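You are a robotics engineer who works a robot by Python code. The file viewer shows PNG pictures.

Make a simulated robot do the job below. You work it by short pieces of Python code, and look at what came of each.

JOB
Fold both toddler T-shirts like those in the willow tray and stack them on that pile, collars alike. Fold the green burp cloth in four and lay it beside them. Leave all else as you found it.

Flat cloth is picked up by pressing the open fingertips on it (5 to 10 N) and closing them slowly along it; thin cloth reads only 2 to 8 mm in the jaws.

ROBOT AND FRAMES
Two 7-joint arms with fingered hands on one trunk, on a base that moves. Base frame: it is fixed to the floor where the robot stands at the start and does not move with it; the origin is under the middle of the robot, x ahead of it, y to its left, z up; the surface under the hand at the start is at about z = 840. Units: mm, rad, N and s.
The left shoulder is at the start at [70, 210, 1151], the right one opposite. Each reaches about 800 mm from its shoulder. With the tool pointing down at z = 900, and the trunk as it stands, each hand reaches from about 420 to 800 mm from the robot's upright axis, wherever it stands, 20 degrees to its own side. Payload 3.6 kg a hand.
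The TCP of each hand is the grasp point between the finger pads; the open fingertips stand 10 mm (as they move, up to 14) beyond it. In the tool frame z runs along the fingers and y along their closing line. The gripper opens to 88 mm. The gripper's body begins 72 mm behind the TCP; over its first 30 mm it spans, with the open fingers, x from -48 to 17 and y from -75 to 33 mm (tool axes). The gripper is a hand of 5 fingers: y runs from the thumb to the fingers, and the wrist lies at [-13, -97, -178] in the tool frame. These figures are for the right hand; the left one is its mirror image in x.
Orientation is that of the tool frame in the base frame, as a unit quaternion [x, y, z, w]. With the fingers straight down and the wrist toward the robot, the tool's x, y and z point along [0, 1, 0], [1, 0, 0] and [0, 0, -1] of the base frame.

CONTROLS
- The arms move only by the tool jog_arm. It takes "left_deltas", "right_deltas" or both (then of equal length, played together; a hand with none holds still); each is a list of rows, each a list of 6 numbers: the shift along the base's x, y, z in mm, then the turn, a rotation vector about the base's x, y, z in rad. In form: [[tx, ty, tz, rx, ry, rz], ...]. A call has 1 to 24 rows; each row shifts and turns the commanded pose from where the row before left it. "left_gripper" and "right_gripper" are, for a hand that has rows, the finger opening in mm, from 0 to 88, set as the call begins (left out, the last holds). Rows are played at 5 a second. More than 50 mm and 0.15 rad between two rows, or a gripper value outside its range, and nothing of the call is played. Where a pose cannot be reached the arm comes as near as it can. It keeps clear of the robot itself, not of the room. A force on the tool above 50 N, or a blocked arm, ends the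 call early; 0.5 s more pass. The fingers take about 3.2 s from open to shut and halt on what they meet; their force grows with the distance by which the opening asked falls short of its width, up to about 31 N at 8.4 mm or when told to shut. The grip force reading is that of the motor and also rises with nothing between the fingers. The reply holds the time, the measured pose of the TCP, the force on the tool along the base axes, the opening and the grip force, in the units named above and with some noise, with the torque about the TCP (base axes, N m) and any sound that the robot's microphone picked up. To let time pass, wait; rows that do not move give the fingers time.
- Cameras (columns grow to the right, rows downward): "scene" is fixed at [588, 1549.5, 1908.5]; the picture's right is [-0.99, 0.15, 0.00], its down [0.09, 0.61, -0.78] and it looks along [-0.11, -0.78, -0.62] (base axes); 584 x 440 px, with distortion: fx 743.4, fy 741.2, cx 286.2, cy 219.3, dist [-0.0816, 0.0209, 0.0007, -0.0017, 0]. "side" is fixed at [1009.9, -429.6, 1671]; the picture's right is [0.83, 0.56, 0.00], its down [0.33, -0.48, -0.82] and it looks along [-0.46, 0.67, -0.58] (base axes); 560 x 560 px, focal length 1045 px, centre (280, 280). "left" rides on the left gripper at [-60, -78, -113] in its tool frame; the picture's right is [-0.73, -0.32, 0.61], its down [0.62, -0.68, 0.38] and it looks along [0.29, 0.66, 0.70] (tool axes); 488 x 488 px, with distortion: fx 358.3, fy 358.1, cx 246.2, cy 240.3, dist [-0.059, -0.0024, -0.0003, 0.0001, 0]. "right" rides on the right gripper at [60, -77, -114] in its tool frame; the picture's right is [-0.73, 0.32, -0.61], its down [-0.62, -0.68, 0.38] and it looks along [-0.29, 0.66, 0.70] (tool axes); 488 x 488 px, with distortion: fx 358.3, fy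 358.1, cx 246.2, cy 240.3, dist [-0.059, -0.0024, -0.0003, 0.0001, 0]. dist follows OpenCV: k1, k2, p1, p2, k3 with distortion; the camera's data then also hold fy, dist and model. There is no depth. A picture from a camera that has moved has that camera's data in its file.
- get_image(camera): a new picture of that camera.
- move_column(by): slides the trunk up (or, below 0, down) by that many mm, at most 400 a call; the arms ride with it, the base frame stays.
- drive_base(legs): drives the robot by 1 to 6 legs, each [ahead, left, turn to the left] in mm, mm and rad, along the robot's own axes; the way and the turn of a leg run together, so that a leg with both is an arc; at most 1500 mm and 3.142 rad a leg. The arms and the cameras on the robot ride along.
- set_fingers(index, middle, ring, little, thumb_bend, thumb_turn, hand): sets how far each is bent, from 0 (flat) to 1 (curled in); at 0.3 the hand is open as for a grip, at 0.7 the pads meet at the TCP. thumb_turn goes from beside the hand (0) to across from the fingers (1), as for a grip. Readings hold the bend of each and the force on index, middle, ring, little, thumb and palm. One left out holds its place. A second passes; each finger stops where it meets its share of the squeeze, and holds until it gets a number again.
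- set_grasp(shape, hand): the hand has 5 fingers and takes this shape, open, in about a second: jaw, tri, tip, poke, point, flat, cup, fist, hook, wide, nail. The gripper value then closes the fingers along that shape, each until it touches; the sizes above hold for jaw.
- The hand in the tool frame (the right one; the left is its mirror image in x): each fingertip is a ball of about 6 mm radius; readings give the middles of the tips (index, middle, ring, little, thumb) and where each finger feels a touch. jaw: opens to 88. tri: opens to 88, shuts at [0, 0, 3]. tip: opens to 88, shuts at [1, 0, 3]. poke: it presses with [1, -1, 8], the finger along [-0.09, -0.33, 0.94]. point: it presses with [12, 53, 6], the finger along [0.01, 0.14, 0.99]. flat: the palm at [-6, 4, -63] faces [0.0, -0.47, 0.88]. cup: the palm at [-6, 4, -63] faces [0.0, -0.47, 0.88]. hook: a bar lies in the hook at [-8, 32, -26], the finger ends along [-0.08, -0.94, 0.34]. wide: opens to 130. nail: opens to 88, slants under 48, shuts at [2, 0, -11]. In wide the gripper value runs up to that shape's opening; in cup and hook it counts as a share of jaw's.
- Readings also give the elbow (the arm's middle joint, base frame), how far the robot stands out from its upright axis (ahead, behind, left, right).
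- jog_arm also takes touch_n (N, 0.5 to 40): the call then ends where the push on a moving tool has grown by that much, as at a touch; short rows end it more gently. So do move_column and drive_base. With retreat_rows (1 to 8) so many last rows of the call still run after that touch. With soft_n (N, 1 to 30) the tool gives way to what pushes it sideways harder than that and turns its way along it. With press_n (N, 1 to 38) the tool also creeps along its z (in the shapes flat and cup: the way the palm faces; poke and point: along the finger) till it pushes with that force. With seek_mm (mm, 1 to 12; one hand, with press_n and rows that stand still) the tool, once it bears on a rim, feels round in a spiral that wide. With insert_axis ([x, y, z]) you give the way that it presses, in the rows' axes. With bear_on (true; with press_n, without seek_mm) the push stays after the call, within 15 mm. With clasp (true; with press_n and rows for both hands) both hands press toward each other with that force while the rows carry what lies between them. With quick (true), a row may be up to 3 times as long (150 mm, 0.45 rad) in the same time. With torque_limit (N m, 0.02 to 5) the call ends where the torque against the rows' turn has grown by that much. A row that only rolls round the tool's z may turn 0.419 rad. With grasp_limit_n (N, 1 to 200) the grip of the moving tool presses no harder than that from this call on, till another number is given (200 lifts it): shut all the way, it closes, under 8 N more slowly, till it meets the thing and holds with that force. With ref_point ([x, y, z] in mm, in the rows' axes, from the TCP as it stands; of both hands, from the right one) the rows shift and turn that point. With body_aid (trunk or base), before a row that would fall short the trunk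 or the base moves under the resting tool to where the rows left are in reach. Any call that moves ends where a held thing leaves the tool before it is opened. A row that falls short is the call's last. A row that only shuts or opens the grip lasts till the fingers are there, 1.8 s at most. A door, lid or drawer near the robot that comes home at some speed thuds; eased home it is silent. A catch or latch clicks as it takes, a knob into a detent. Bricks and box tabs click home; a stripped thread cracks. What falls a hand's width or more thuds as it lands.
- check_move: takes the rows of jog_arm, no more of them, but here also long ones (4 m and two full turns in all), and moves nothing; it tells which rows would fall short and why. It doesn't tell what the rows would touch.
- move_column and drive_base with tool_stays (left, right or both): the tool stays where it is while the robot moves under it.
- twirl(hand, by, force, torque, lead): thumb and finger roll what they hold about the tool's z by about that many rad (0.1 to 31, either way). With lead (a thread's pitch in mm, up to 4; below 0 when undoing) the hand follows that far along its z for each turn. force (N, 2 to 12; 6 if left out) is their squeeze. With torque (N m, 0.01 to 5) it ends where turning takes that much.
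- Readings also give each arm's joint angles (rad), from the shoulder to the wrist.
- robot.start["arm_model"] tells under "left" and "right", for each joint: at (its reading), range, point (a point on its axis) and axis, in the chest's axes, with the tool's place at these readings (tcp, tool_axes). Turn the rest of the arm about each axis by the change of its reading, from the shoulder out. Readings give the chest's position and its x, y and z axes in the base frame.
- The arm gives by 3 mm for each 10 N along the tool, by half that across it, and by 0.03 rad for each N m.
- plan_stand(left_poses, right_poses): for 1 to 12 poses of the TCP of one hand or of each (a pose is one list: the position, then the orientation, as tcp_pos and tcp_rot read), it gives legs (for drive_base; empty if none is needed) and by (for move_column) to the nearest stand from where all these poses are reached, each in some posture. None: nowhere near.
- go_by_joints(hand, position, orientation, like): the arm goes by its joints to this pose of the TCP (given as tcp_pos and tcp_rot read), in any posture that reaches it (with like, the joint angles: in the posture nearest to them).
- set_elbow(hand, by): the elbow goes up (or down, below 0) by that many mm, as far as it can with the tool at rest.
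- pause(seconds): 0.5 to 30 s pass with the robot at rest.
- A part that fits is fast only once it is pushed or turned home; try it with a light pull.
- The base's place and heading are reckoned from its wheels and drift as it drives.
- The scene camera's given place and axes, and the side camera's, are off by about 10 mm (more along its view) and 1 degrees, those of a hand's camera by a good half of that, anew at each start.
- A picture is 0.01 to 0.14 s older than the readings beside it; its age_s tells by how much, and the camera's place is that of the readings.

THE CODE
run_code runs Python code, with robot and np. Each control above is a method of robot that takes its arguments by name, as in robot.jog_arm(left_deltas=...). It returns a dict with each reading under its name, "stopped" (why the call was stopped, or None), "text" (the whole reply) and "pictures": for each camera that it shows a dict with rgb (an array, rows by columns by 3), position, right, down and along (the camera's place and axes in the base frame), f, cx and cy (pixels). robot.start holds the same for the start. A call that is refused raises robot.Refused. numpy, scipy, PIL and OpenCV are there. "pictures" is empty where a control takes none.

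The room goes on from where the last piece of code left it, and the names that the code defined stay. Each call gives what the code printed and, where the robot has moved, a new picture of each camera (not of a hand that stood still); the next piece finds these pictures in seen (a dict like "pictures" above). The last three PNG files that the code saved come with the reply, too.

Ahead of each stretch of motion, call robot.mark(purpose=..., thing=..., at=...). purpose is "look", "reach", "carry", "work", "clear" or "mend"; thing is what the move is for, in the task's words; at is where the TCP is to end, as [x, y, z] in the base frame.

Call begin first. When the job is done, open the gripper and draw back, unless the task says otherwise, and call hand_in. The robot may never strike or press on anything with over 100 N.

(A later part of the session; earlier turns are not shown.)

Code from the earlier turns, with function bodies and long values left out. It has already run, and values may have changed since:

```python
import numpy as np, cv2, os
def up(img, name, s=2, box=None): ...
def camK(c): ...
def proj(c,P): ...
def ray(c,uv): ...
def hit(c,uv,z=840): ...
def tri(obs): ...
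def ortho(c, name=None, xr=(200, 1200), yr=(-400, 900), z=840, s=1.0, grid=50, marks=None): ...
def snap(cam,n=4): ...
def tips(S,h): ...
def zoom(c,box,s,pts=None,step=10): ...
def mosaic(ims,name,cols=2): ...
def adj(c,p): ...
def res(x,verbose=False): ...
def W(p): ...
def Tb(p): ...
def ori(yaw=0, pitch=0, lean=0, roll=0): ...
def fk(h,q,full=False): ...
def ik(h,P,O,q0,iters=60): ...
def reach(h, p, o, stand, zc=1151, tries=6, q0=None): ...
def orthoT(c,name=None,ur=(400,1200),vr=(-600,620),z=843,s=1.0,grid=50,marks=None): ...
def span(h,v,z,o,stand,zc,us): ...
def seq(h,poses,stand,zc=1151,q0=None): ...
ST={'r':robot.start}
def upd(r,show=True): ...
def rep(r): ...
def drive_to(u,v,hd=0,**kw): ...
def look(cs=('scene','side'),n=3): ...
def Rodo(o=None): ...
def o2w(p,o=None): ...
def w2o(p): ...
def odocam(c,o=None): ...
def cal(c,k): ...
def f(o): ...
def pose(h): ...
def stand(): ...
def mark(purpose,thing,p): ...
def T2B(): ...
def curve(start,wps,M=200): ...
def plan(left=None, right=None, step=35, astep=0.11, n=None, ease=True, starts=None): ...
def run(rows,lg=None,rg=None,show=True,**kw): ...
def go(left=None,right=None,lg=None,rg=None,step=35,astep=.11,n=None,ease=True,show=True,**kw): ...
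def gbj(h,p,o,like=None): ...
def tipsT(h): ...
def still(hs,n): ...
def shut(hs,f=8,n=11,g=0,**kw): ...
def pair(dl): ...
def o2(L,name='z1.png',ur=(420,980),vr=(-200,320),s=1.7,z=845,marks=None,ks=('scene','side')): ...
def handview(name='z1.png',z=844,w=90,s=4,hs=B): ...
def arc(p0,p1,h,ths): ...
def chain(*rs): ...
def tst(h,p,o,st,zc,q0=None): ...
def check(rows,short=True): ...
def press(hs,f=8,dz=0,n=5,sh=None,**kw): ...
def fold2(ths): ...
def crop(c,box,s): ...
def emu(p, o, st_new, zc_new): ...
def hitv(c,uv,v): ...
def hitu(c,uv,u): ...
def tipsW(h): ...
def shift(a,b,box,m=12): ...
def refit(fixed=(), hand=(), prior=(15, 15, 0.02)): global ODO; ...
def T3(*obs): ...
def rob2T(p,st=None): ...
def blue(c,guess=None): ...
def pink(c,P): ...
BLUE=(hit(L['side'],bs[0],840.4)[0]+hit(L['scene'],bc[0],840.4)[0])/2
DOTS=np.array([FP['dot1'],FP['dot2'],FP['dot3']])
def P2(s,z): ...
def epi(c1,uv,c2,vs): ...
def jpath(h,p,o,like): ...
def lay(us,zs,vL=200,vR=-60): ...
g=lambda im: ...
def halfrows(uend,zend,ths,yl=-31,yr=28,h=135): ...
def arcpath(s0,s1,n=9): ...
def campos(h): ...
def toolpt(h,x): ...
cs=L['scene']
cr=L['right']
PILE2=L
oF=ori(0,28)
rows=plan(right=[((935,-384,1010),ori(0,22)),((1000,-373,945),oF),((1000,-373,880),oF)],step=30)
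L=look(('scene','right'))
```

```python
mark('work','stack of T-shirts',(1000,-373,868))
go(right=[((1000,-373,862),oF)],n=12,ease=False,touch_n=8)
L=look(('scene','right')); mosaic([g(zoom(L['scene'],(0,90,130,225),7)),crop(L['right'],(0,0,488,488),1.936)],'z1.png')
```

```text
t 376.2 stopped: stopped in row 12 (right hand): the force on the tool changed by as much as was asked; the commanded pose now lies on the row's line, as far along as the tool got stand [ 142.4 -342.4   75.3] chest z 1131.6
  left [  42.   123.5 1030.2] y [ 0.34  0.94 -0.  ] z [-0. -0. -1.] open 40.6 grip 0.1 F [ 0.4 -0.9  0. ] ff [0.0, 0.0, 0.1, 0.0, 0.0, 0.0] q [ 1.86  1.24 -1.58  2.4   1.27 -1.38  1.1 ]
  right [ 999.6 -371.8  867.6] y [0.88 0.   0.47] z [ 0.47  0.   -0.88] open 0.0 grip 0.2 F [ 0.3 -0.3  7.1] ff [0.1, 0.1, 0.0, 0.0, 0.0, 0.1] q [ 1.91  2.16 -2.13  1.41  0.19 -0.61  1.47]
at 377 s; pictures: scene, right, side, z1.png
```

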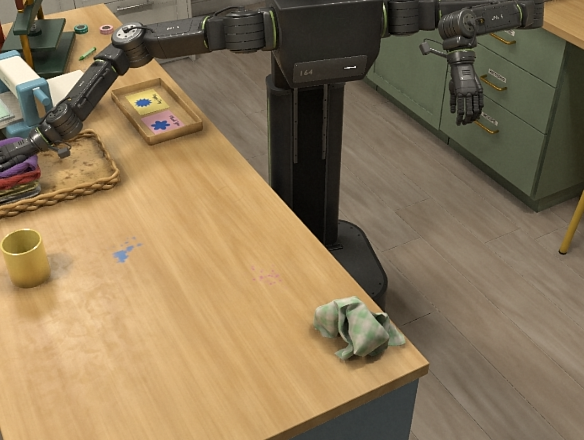

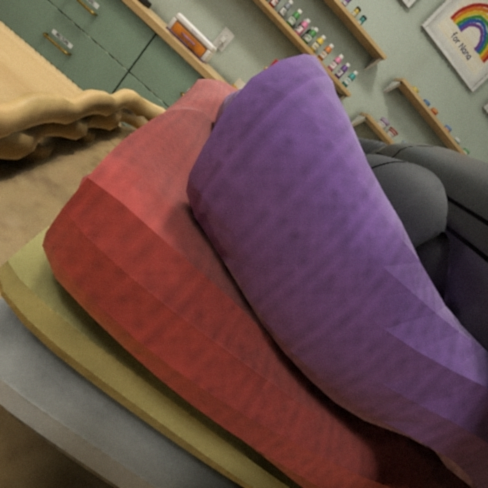

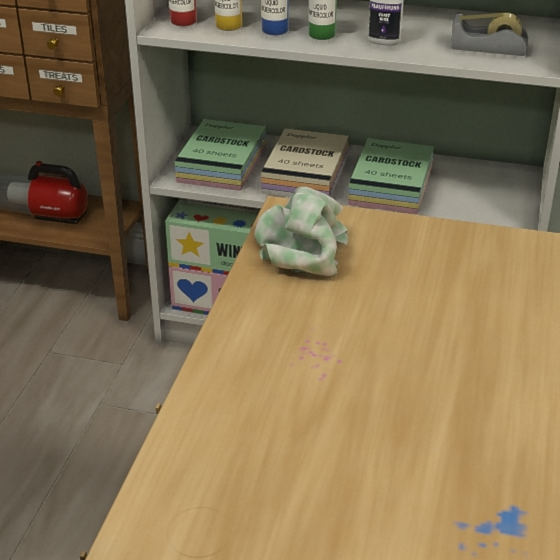

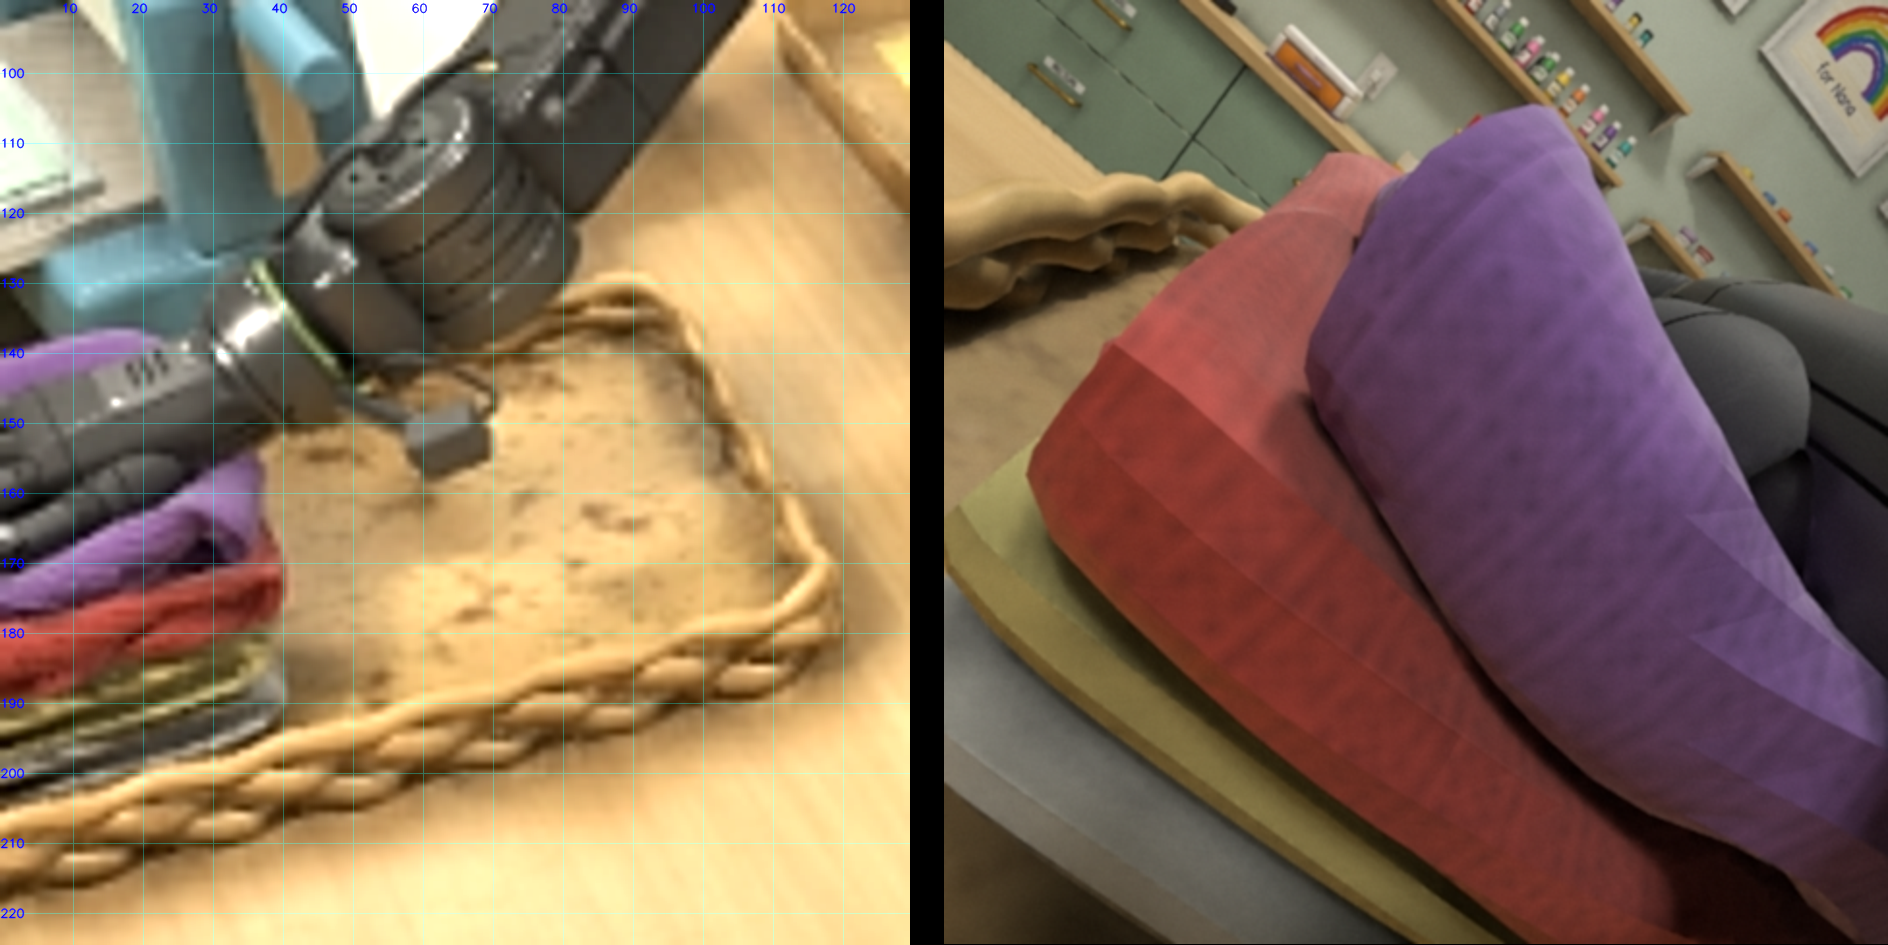

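```python
rows=plan(right=[((1000,-373,925),oF),((945,-382,1005),ori(0,22)),((868,-392,1075),ori(0,9))],step=30)
if check(rows):
    mark('clear','stack of T-shirts',(868,-392,1075))
    run(rows)
    L=look(('scene','side','right')); cs=L['scene'];cr=L['right']
    mosaic([g(zoom(L['scene'],(0,120,70,215),9)),g(zoom(PILE2['scene'],(0,120,70,215),9)),],'z1.png')
    mosaic([crop(cr,(10,130,260,390),3.5),crop(PILE2['right'],(10,130,260,390),3.5)],'z2.png')
```

```text
rows 12 every row is in reach
t 379.6 stopped: None stand [ 142.4 -342.4   75.3] chest z 1132.5
  left [  43.   123.4 1030.5] y [ 0.34  0.94 -0.  ] z [-0. -0. -1.] open 40.6 grip 0.0 F [-0.1 -0.9 -0.6] ff [0.1, 0.0, 0.0, 0.1, 0.0, 0.0] q [ 1.86  1.24 -1.58  2.4   1.26 -1.37  1.1 ]
  right [ 868.4 -393.  1072.6] y [ 0.99 -0.    0.16] z [ 0.16 -0.   -0.99] open 0.0 grip 0.1 F [ 0.3 -0.1  0.6] ff [0.0, 0.0, 0.0, 0.0, 0.0, 0.1] q [ 1.36  2.45 -1.24  1.88  1.2  -1.15  0.87]
at 380 s; pictures: scene, right, side, z1.png, z2.png
```

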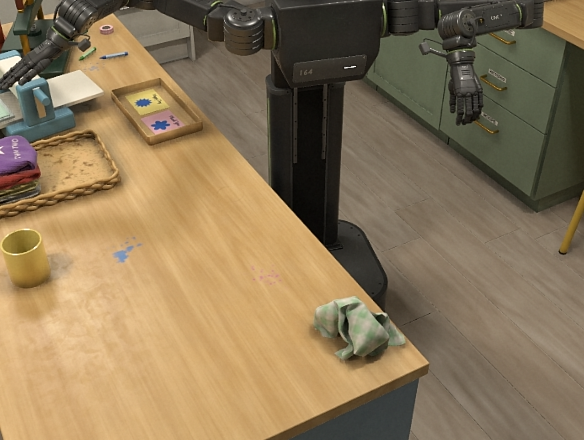

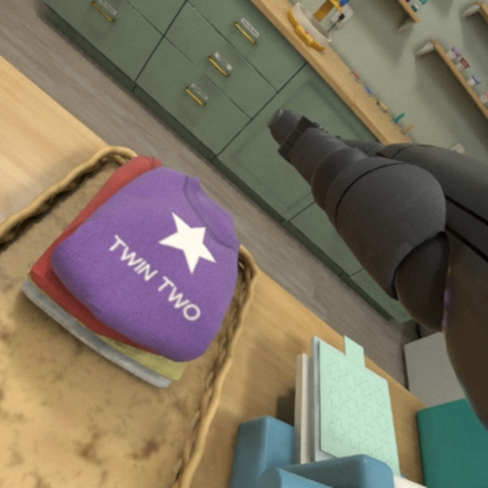

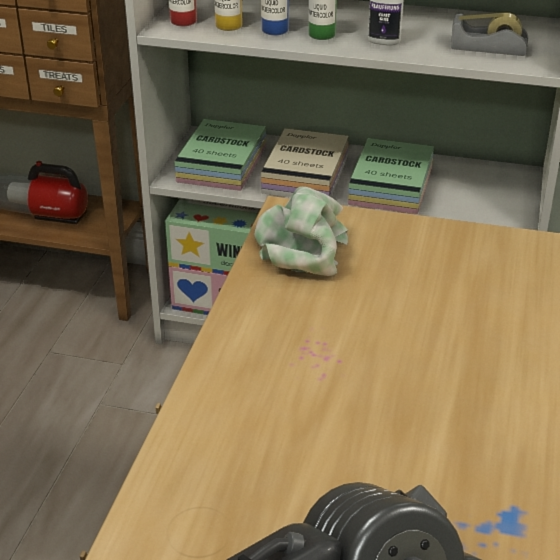

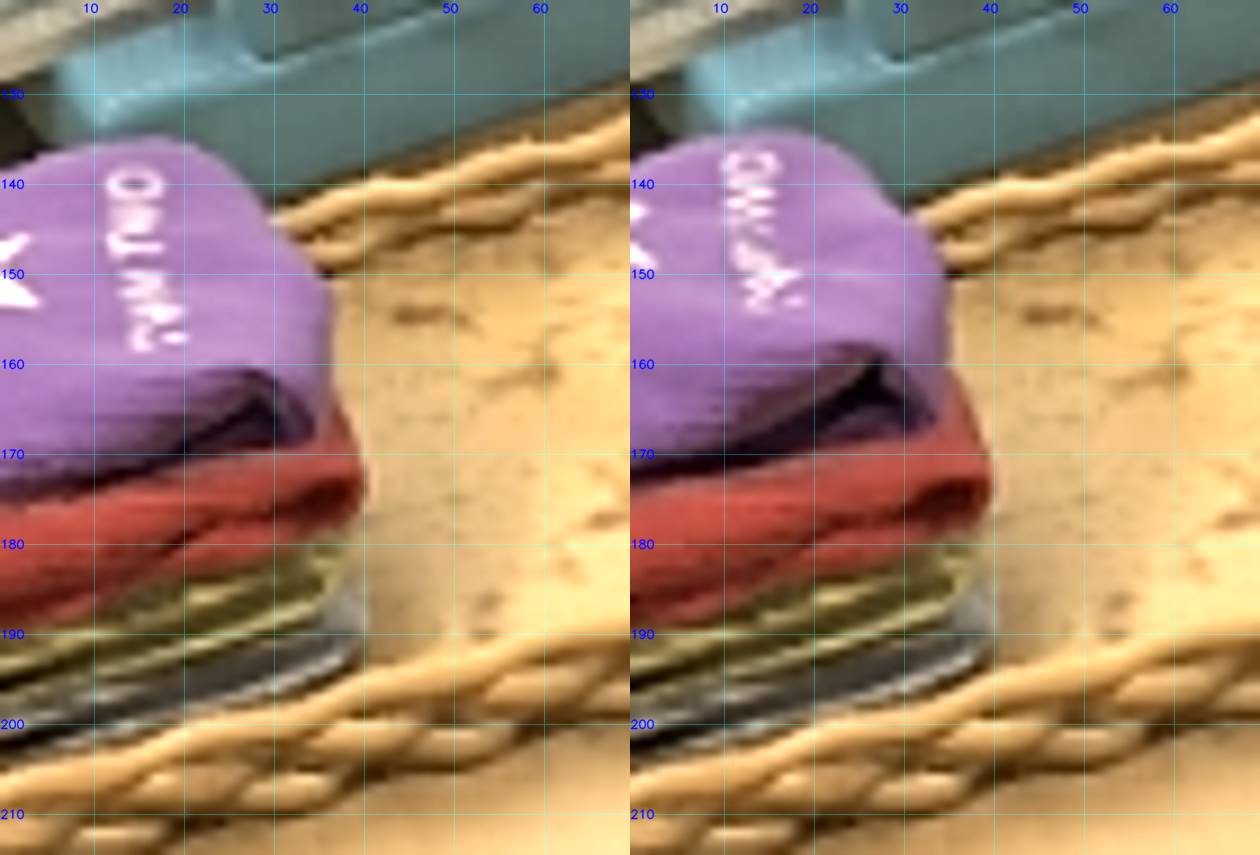

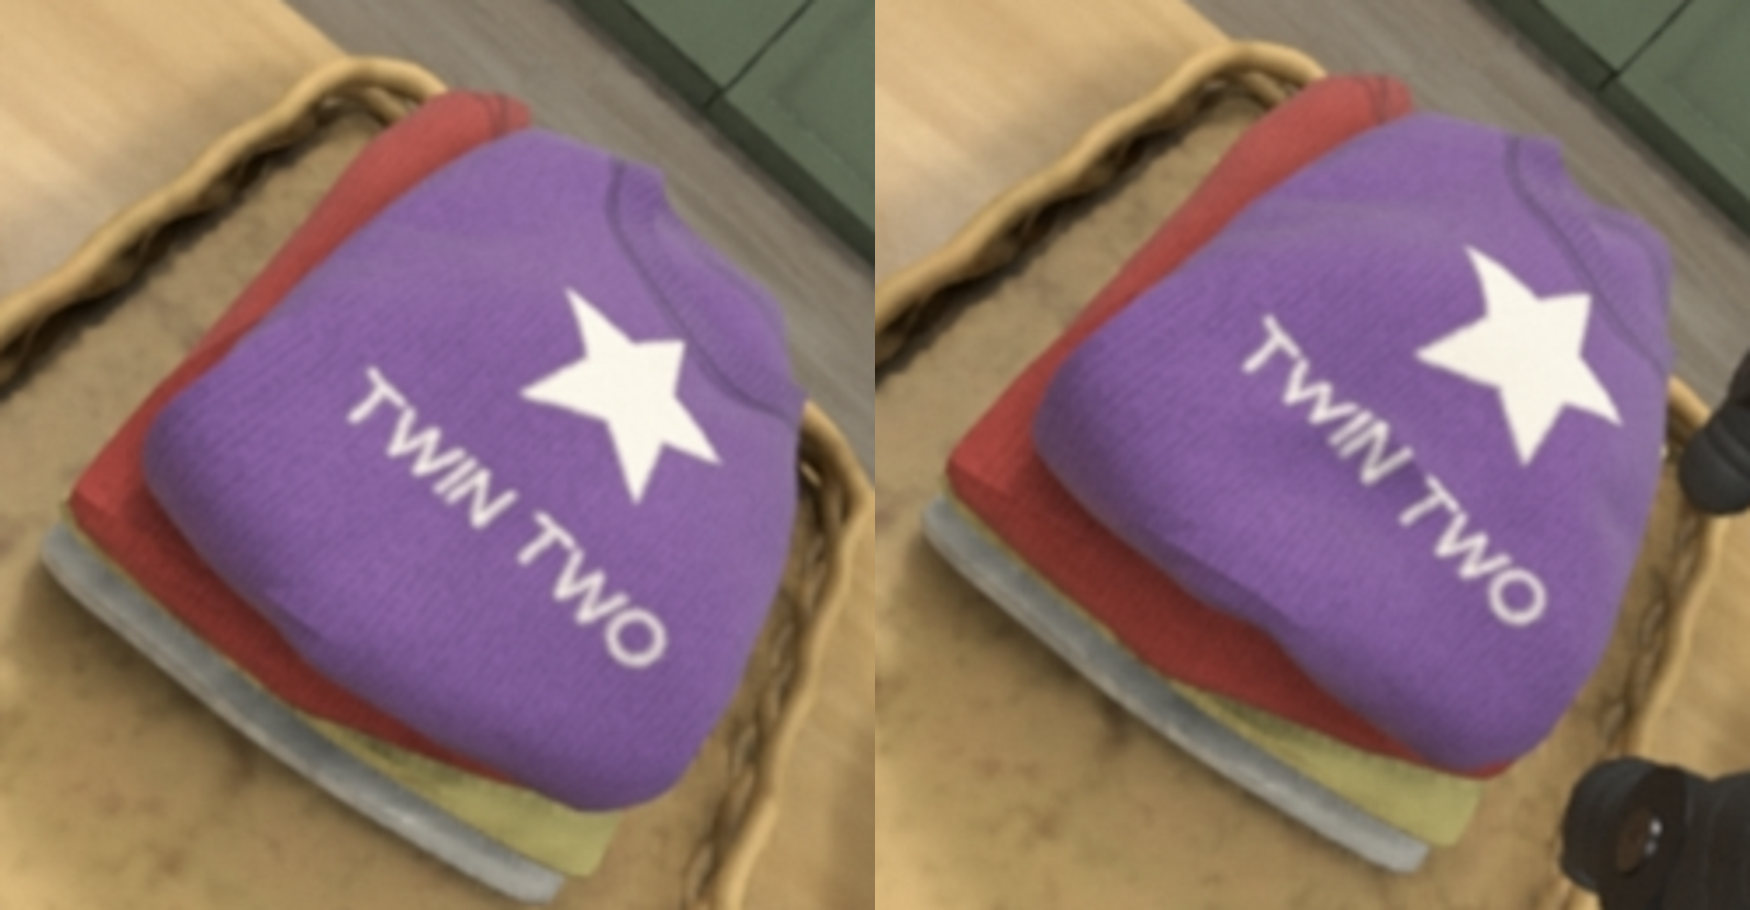

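```python
PILE3=L
print('T',T3((cs,(16.5,157.5)),(cr,(115,243))),'O',T3((cs,(14.5,140.5)),(cr,(192,313))))
L=look(('scene','side'),8)
mosaic([g(zoom(L['scene'],(305,285,415,370),8.5)),g(zoom(L['side'],(245,180,355,285),6.88))],'z1.png')
mosaic([orthoT(cr,None,(700,1180),(-560,-220),846,2,20),orthoT(cs,None,(700,1180),(-560,-220),846,2,20),orthoT(cs,None,(700,1180),(-560,-220),885,2,20)],'z2.png',3)
```

```text
T ([965.0, -341.0, 943.0], [3.0, 3.0]) O ([953.0, -422.0, 943.0], [1.0, 1.0])
at 380 s; pictures: z1.png
```

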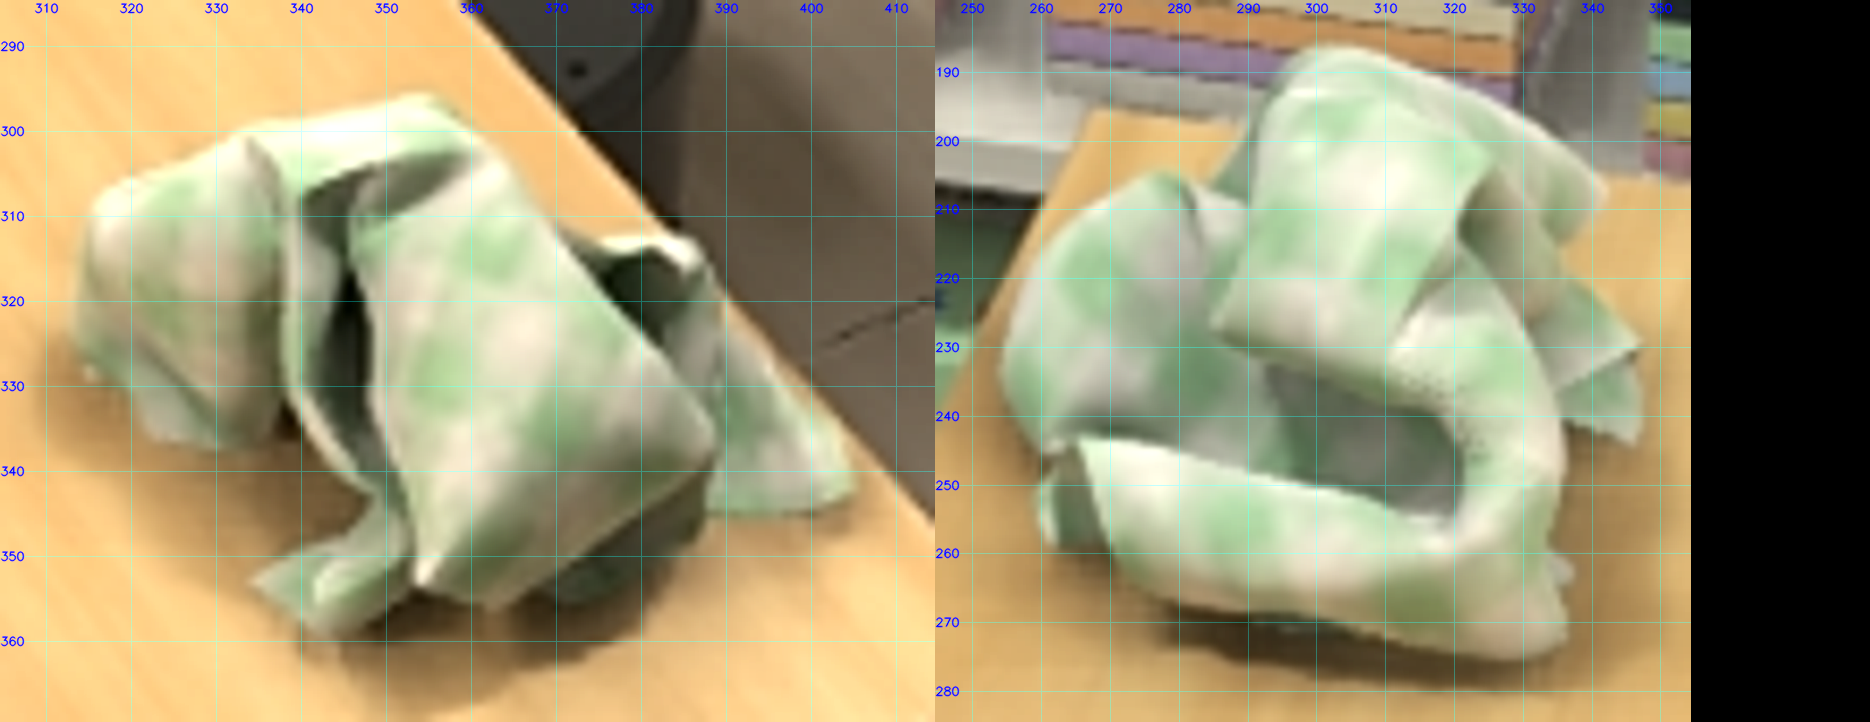

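```python
st=stand(); pn=rob2T(np.array([450,-250,1040.])); on=ori(st[2]+10,0); print(pn)
qn=jpath('right',pn,on,[1.5,0.9,-1.5,1.9,1.2,-0.9,0.5])
print([(round(a),round(b),round(c),'lim',round(409-(125*(np.cos(np.radians(c))+abs(np.sin(np.radians(c))))+100))) for a,b,c in arcpath(st,(170,50,0))])
```

```text
[ 498.46412725   29.38177592 1040.        ]
err 0.2 [ 1.71  1.32 -1.4   2.27  1.33 -1.32  0.81]
   0.0 [ 868. -396. 1073.] [ 520. -591. 1187.] [ 744. -408. 1233.] [ 0.04 -0.15 -0.99]
   0.17 [ 846. -286. 1043.] [ 567. -560. 1167.] [ 742. -330. 1212.] [ 0.07 -0.06 -1.  ]
   0.33 [ 802. -186. 1028.] [ 607. -520. 1151.] [ 721. -255. 1201.] [ 0.07  0.02 -1.  ]
   0.5 [ 739. -102. 1024.] [ 638. -472. 1142.] [ 683. -188. 1198.] [ 0.06  0.06 -1.  ]
   0.67 [ 664.  -37. 1027.] [ 660. -418. 1138.] [ 632. -134. 1202.] [ 0.03  0.07 -1.  ]
   0.83 [ 582.    5. 1033.] [ 671. -361. 1142.] [ 571.  -95. 1210.] [ 0.01  0.05 -1.  ]
   1.0 [ 501.   26. 1040.] [ 671. -304. 1152.] [ 505.  -72. 1218.] [-0.  0. -1.]
[(142, -342, 75, 'lim', 156), (117, -296, 66, 'lim', 144), (99, -246, 56, 'lim', 136), (90, -194, 47, 'lim', 132), (89, -141, 38, 'lim', 134), (97, -89, 28, 'lim', 140), (114, -39, 19, 'lim', 150), (138, 8, 9, 'lim', 165), (170, 50, 0, 'lim', 184)]
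at 380 s; pictures: none, as the robot has not moved
```

```python
mark('clear','stack of T-shirts',pn)
gbj('right',pn,on,qn)
upd(robot.set_grasp(shape='jaw',hand='right'),False)
mark('reach','green burp cloth',(595,265,1030))
r=drive_to(170,50,0)
L=look(('scene','side','left','right'))
cs=L['scene']; cd=L['side']
tl=tips(ST['r'],'left'); tr=tips(ST['r'],'right')
print(proj(cs,o2w(tl)).round(1),proj(cs,o2w(tr)).round(1),proj(cd,o2w(tl)).round(1),proj(cd,o2w(tr)).round(1))
```

```text
t 381.9 stopped: None stand [ 142.4 -342.4   75.3] chest z 1131.6
  left [  42.7  123.8 1030.2] y [ 0.34  0.94 -0.  ] z [-0. -0. -1.] open 40.6 grip 0.1 F [-0.7 -0.4  0.1] ff [0.0, 0.1, 0.0, 0.0, 0.1, 0.1] q [ 1.87  1.25 -1.58  2.4   1.27 -1.38  1.1 ]
  right [ 497.9   29.9 1039.9] y [0.09 1.   0.  ] z [ 0.  0. -1.] open 0.0 grip 0.0 F [0.1 0.8 1. ] ff [0.0, 0.0, 0.1, 0.0, 0.0, 0.1] q [ 1.65  1.31 -1.33  2.27  1.32 -1.35  0.82]
t 386.5 stopped: None stand [166.8  59.5   0.7] chest z 1131.6
  left [ 592.2  280.3 1030.6] y [ 1.   -0.08 -0.  ] z [-0.  0. -1.] open 40.6 grip 0.1 F [ 0.4 -0.7 -0.2] ff [0.0, 0.0, 0.0, 0.0, 0.0, 0.1] q [ 1.87  1.25 -1.58  2.4   1.27 -1.38  1.1 ]
  right [ 622.8 -183.7 1040.7] y [0.98 0.18 0.  ] z [ 0.  0. -1.] open 81.9 grip 0.1 F [0.3 0.5 0.7] ff [0.0, 0.0, 0.0, 0.0, 0.0, 0.0] q [ 1.65  1.31 -1.33  2.27  1.32 -1.35  0.82]
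[[270.9 226.6]
 [274.  231.4]
 [277.2 233.9]
 [278.8 233.9]
 [297.5 220.1]] [[156.8 122.5]
 [153.  121. ]
 [149.6 117.9]
 [146.4 108.8]
 [191.5 107.2]] [[347.8 201.6]
 [351.3 195.6]
 [353.6 187.6]
 [358.7 174.9]
 [305.6 191.4]] [[315.5 471.2]
 [318.3 483.3]
 [318.1 494.9]
 [315.1 492.8]
 [195.5 471.7]]
at 388 s; pictures: scene, right, left, side
```

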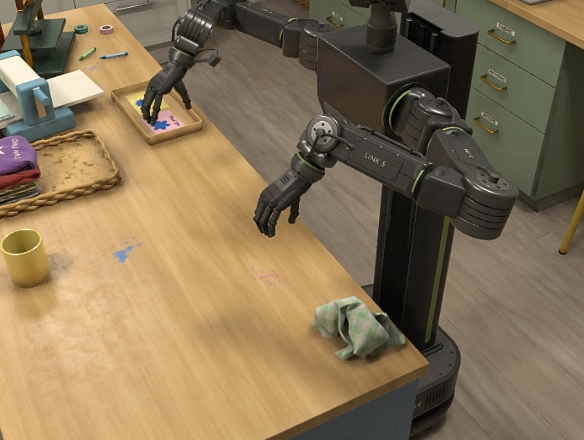

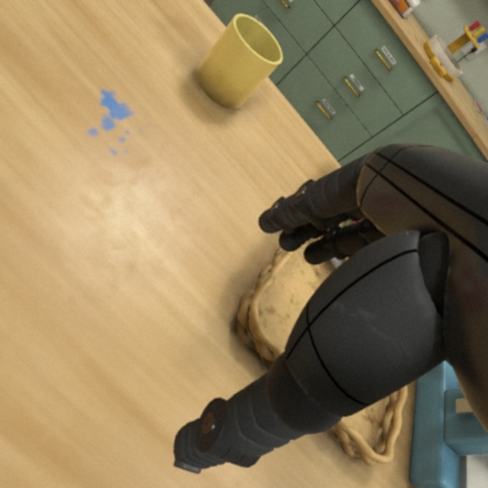

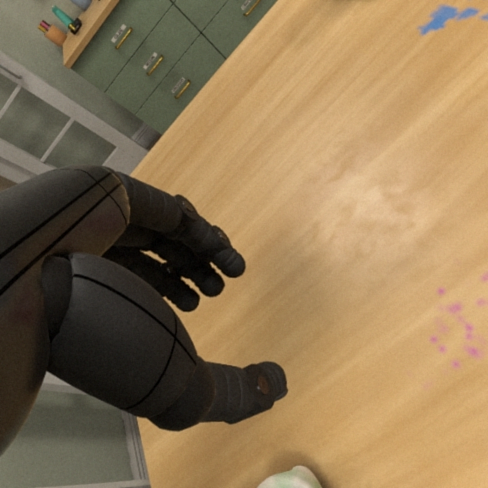

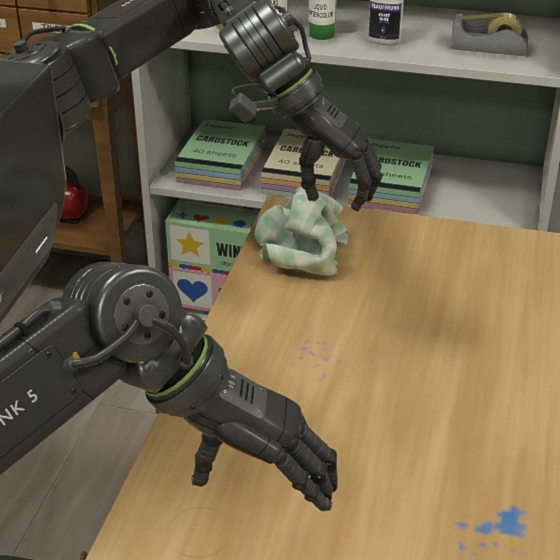

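```python
print(DOTS,BLUE)
mosaic([g(zoom(cd,(290,130,390,220),7,proj(cd,o2w(tl)))),g(zoom(cd,(180,440,350,520),4.5,proj(cd,o2w(tr))))],'z1.png')
mosaic([g(zoom(cs,(245,185,315,245),10,proj(cs,o2w(tl)))),g(zoom(cs,(135,75,205,135),10,proj(cs,o2w(tr))))],'z2.png')
mosaic([zoom(L['left'],(415,265,488,395),6,proj(L['left'],np.array(DOTS))),zoom(L['right'],(70,75,150,165),8,proj(L['right'],np.array(BLUE)))],'z3.png')
```

```text
[[457.96819849 416.73847709 840.4       ]
 [453.3533705  430.85834215 840.4       ]
 [465.33203824 399.45341347 840.4       ]] [786.20586905 302.71577505 840.4       ]
at 388 s; pictures: z1.png, z2.png, z3.png
```

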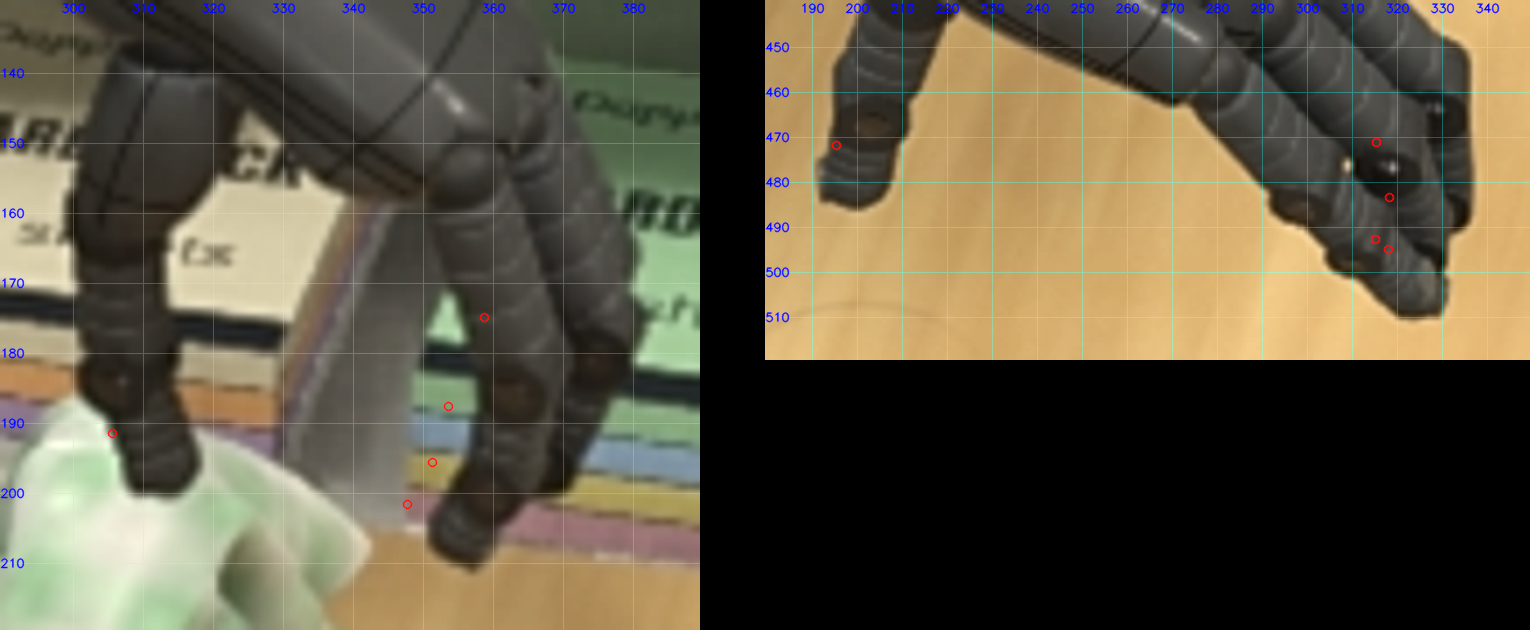

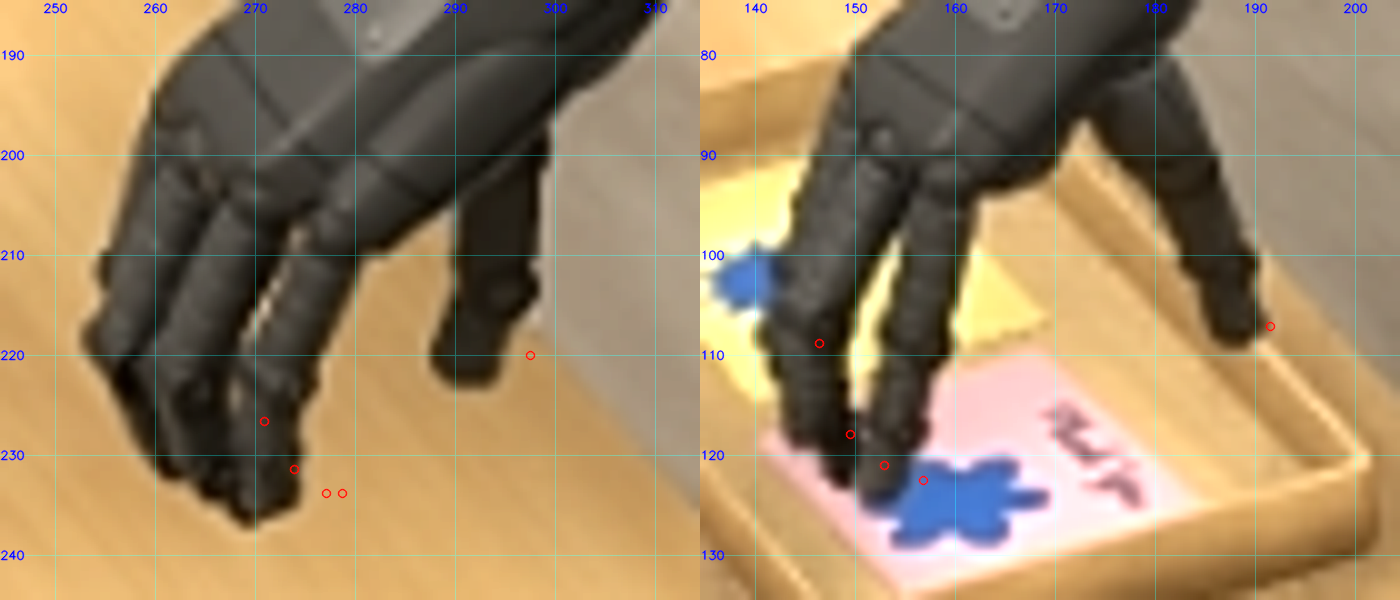

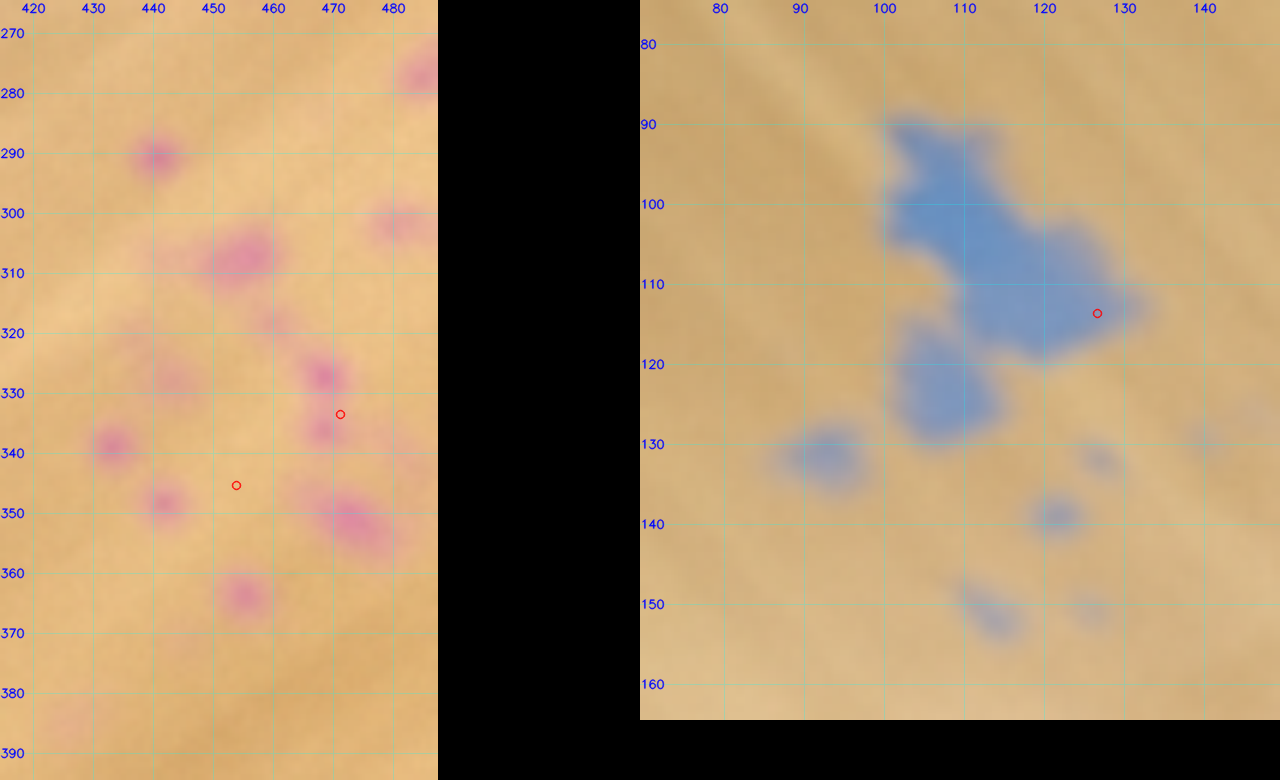

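```python
bc=blue(L['right'],BLUE); print(bc)
refit(fixed=[(cd,tl[4],(312.3,195)),(cd,tl[0],(356,205.5)),(cd,tr[4],(199.5,478.5)),(cd,tr[2],(323.5,503)),(cs,tl[4],(291,219.7)),(cs,tr[4],(187.8,106.5)),(cs,tr[0],(152.8,122.7))],
      hand=[(L['left'],DOTS[0],(473,351)),(L['left'],DOTS[1],(455.5,363.5)),(L['right'],BLUE,bc[0])])
rep(ST['r'])
L=look(('scene','side','left'),4); cs=L['scene']; cd=L['side']
print('top',T3((cs,(361,301)),(cd,(286,228))),'tip?',T3((cs,(354,353)),(cd,(342,207))),'corner far',T3((cs,(334,353)),(cd,(346,244))),T3((cs,(342,355)),(cd,(347,230))))
print(Tb(hit(cs,[(334,353),(405,341),(389,345),(315,329),(330,337),(372,355)],843)).round())
```

```text
(array([112.73905997, 109.7471637 ]), np.int32(617))
ODO [-6.3177 -6.6214  0.0339] [ 1.2  0.5 -1.1  0.5  0.7  0.8 -0.3  0.6  0.   0.2  0.4  0.1  0.4 -1.7
  0.7 -0.4  0.6 -0.7  2.4 -0.2  0.6  0.  -0.5] stand [175.1  56.5   0.2]
t 386.5 stopped: None stand [175.1  56.5   0.2] chest z 1131.6
  left [ 602.5  273.3 1030.6] y [ 1.   -0.09 -0.  ] z [-0.  0. -1.] open 40.6 grip 0.1 F [ 0.4 -0.7 -0.2] ff [0.0, 0.0, 0.0, 0.0, 0.0, 0.1] q [ 1.87  1.25 -1.58  2.4   1.27 -1.38  1.1 ]
  right [ 628.8 -191.  1040.7] y [0.98 0.17 0.  ] z [ 0.  0. -1.] open 81.9 grip 0.1 F [0.3 0.5 0.7] ff [0.0, 0.0, 0.0, 0.0, 0.0, 0.0] q [ 1.65  1.31 -1.33  2.27  1.32 -1.35  0.82]
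top ([506.0, 413.0, 891.0], [6.9, 6.9]) tip? ([574.0, 504.0, 875.0], [0.2, 0.2]) corner far ([589.0, 462.0, 841.0], [0.2, 0.2]) ([585.0, 482.0, 852.0], [0.9, 0.9])
[[590. 463. 843.]
 [456. 505. 843.]
 [488. 498. 843.]
 [589. 393. 843.]
 [575. 425. 843.]
 [531. 503. 843.]]
at 392 s; pictures: none, as the robot has not moved
```

```python
rows=plan(left=[((565,470,985),ori(8,0))],step=35)
if check(rows):
    mark('reach','green burp cloth',(565,470,985))
    run(rows,grasp_limit_n=200)
    L=look(('scene','side','left'),4)
    mosaic([crop(L['left'],(0,0,488,488),2)],'z1.png',1)
```

```text
rows 9 every row is in reach
t 396.2 stopped: None stand [175.   56.4   0.2] chest z 1131.5
  left [565.5 470.5 983.9] y [0.99 0.14 0.  ] z [ 0. -0. -1.] open 40.6 grip 0.0 F [-0.5 -0.   0.4] ff [0.1, 0.0, 0.0, 0.0, 0.0, 0.1] q [ 1.78  1.84 -1.64  2.29  1.25 -1.18  0.64]
  right [ 629.5 -190.3 1040.4] y [ 0.98  0.17 -0.  ] z [-0.  0. -1.] open 81.9 grip 0.0 F [0.6 0.6 0.9] ff [0.0, 0.0, 0.0, 0.0, 0.0, 0.0] q [ 1.65  1.31 -1.33  2.27  1.32 -1.35  0.82]
at 398 s; pictures: scene, left, side, z1.png
```

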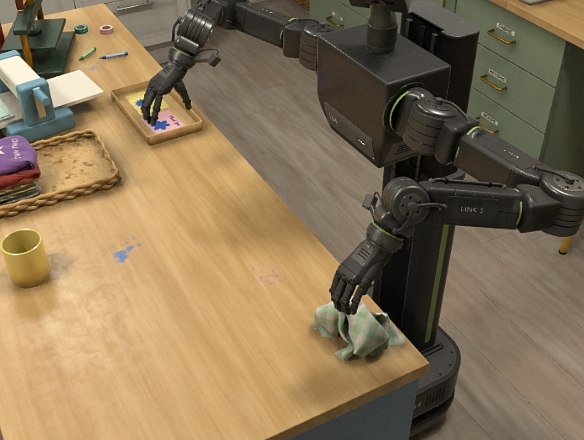

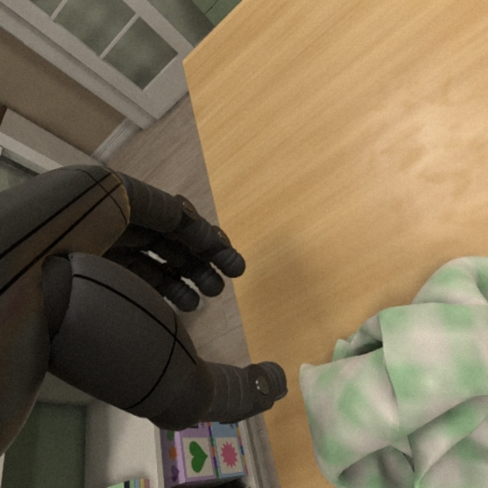

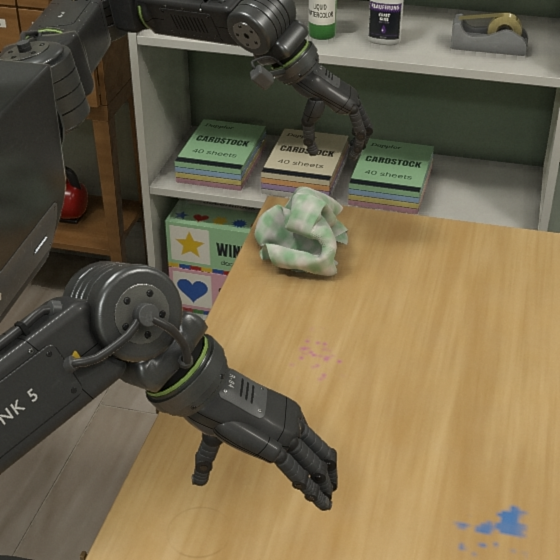

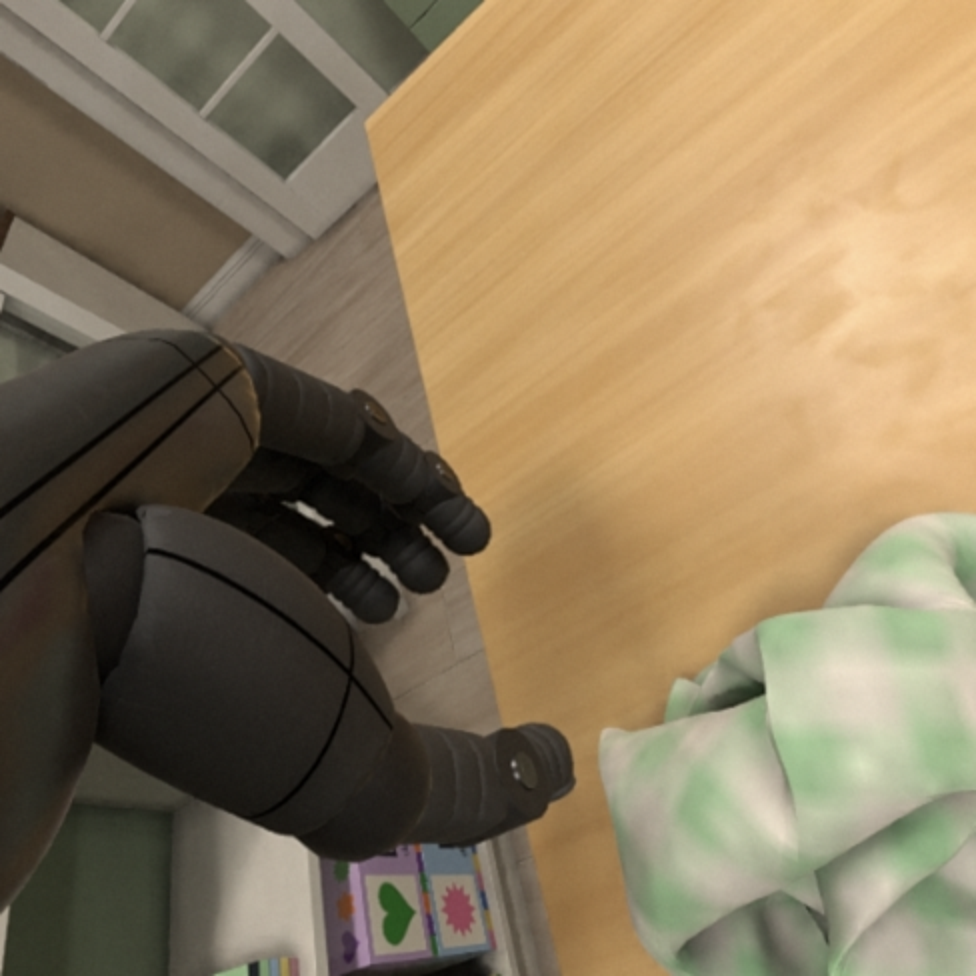

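```python
cs=L['scene']; cd=L['side']; cl=L['left']
P_=[W(np.array(p,float)) for p in [(589,462,841),(585,482,852),(574,504,875)]]
mosaic([g(zoom(cs,(325,320,375,365),13,proj(cs,np.array(P_)),5)),g(zoom(cd,(315,195,360,255),9.75,proj(cd,np.array(P_)),5)),zoom(cl,(290,290,410,410),4.875,proj(cl,np.array(P_)))],'z1.png',3)
print(proj(cl,np.array(P_)).round())
print(T3((cs,(348,344)),(cd,(336,241))),T3((cs,(338,318)),(cl,(380,312))),T3((cd,(325,203)),(cl,(380,312))),T3((cd,(286,228)),(cs,(357,296))))
```

```text
[[369. 326.]
 [341. 340.]
 [304. 363.]]
([566.0, 462.0, 848.0], [8.3, 8.3]) ([569.0, 439.0, 905.0], [0.8, 0.8]) ([562.0, 434.0, 922.0], [1.0, 1.0]) ([508.0, 403.0, 897.0], [6.6, 6.6])
at 398 s; pictures: z1.png
```

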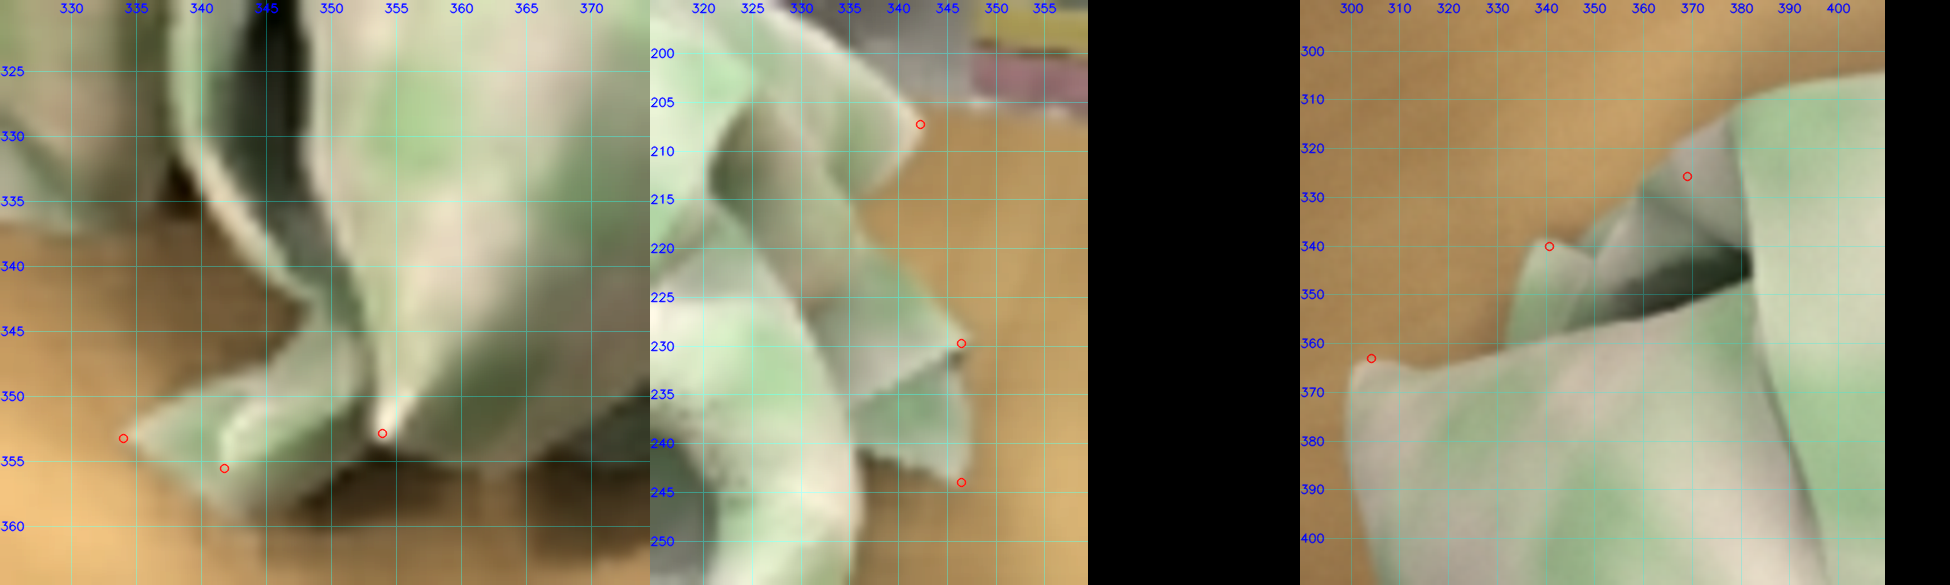

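```python
st=stand()
for yw in (-90,-75,-60):
    for ln in (0,-8):
        o=ori(yw,0,ln); c,q,pts=reach('left',(580,473,851),o,st,1131,tries=1,q0=np.array(ST['r']['left_joint angles'])); print(yw,ln,round(c,1),q.round(2))
oT=ori(-82,0,-6)
rows=plan(left=[((600,478,945),ori(-50,0,-4)),((596,474,885),oT),((581,473,852),oT)],step=30); check(rows)
```

```text
-90 0 0.2 [ 1.7   1.42 -2.05  1.53  2.3  -1.23 -1.71]
-90 -8 0.1 [ 1.66  1.33 -2.04  1.43  2.33 -1.35 -1.66]
-75 0 0.3 [ 1.71  1.51 -2.04  1.63  2.25 -1.08 -1.48]
-75 -8 0.3 [ 1.69  1.42 -2.05  1.51  2.32 -1.19 -1.45]
-60 0 0.0 [ 1.7   1.59 -2.02  1.74  2.15 -0.92 -1.21]
-60 -8 0.0 [ 1.69  1.52 -2.04  1.62  2.26 -1.03 -1.22]
rows 19 every row is in reach
at 400 s; pictures: scene, side
```

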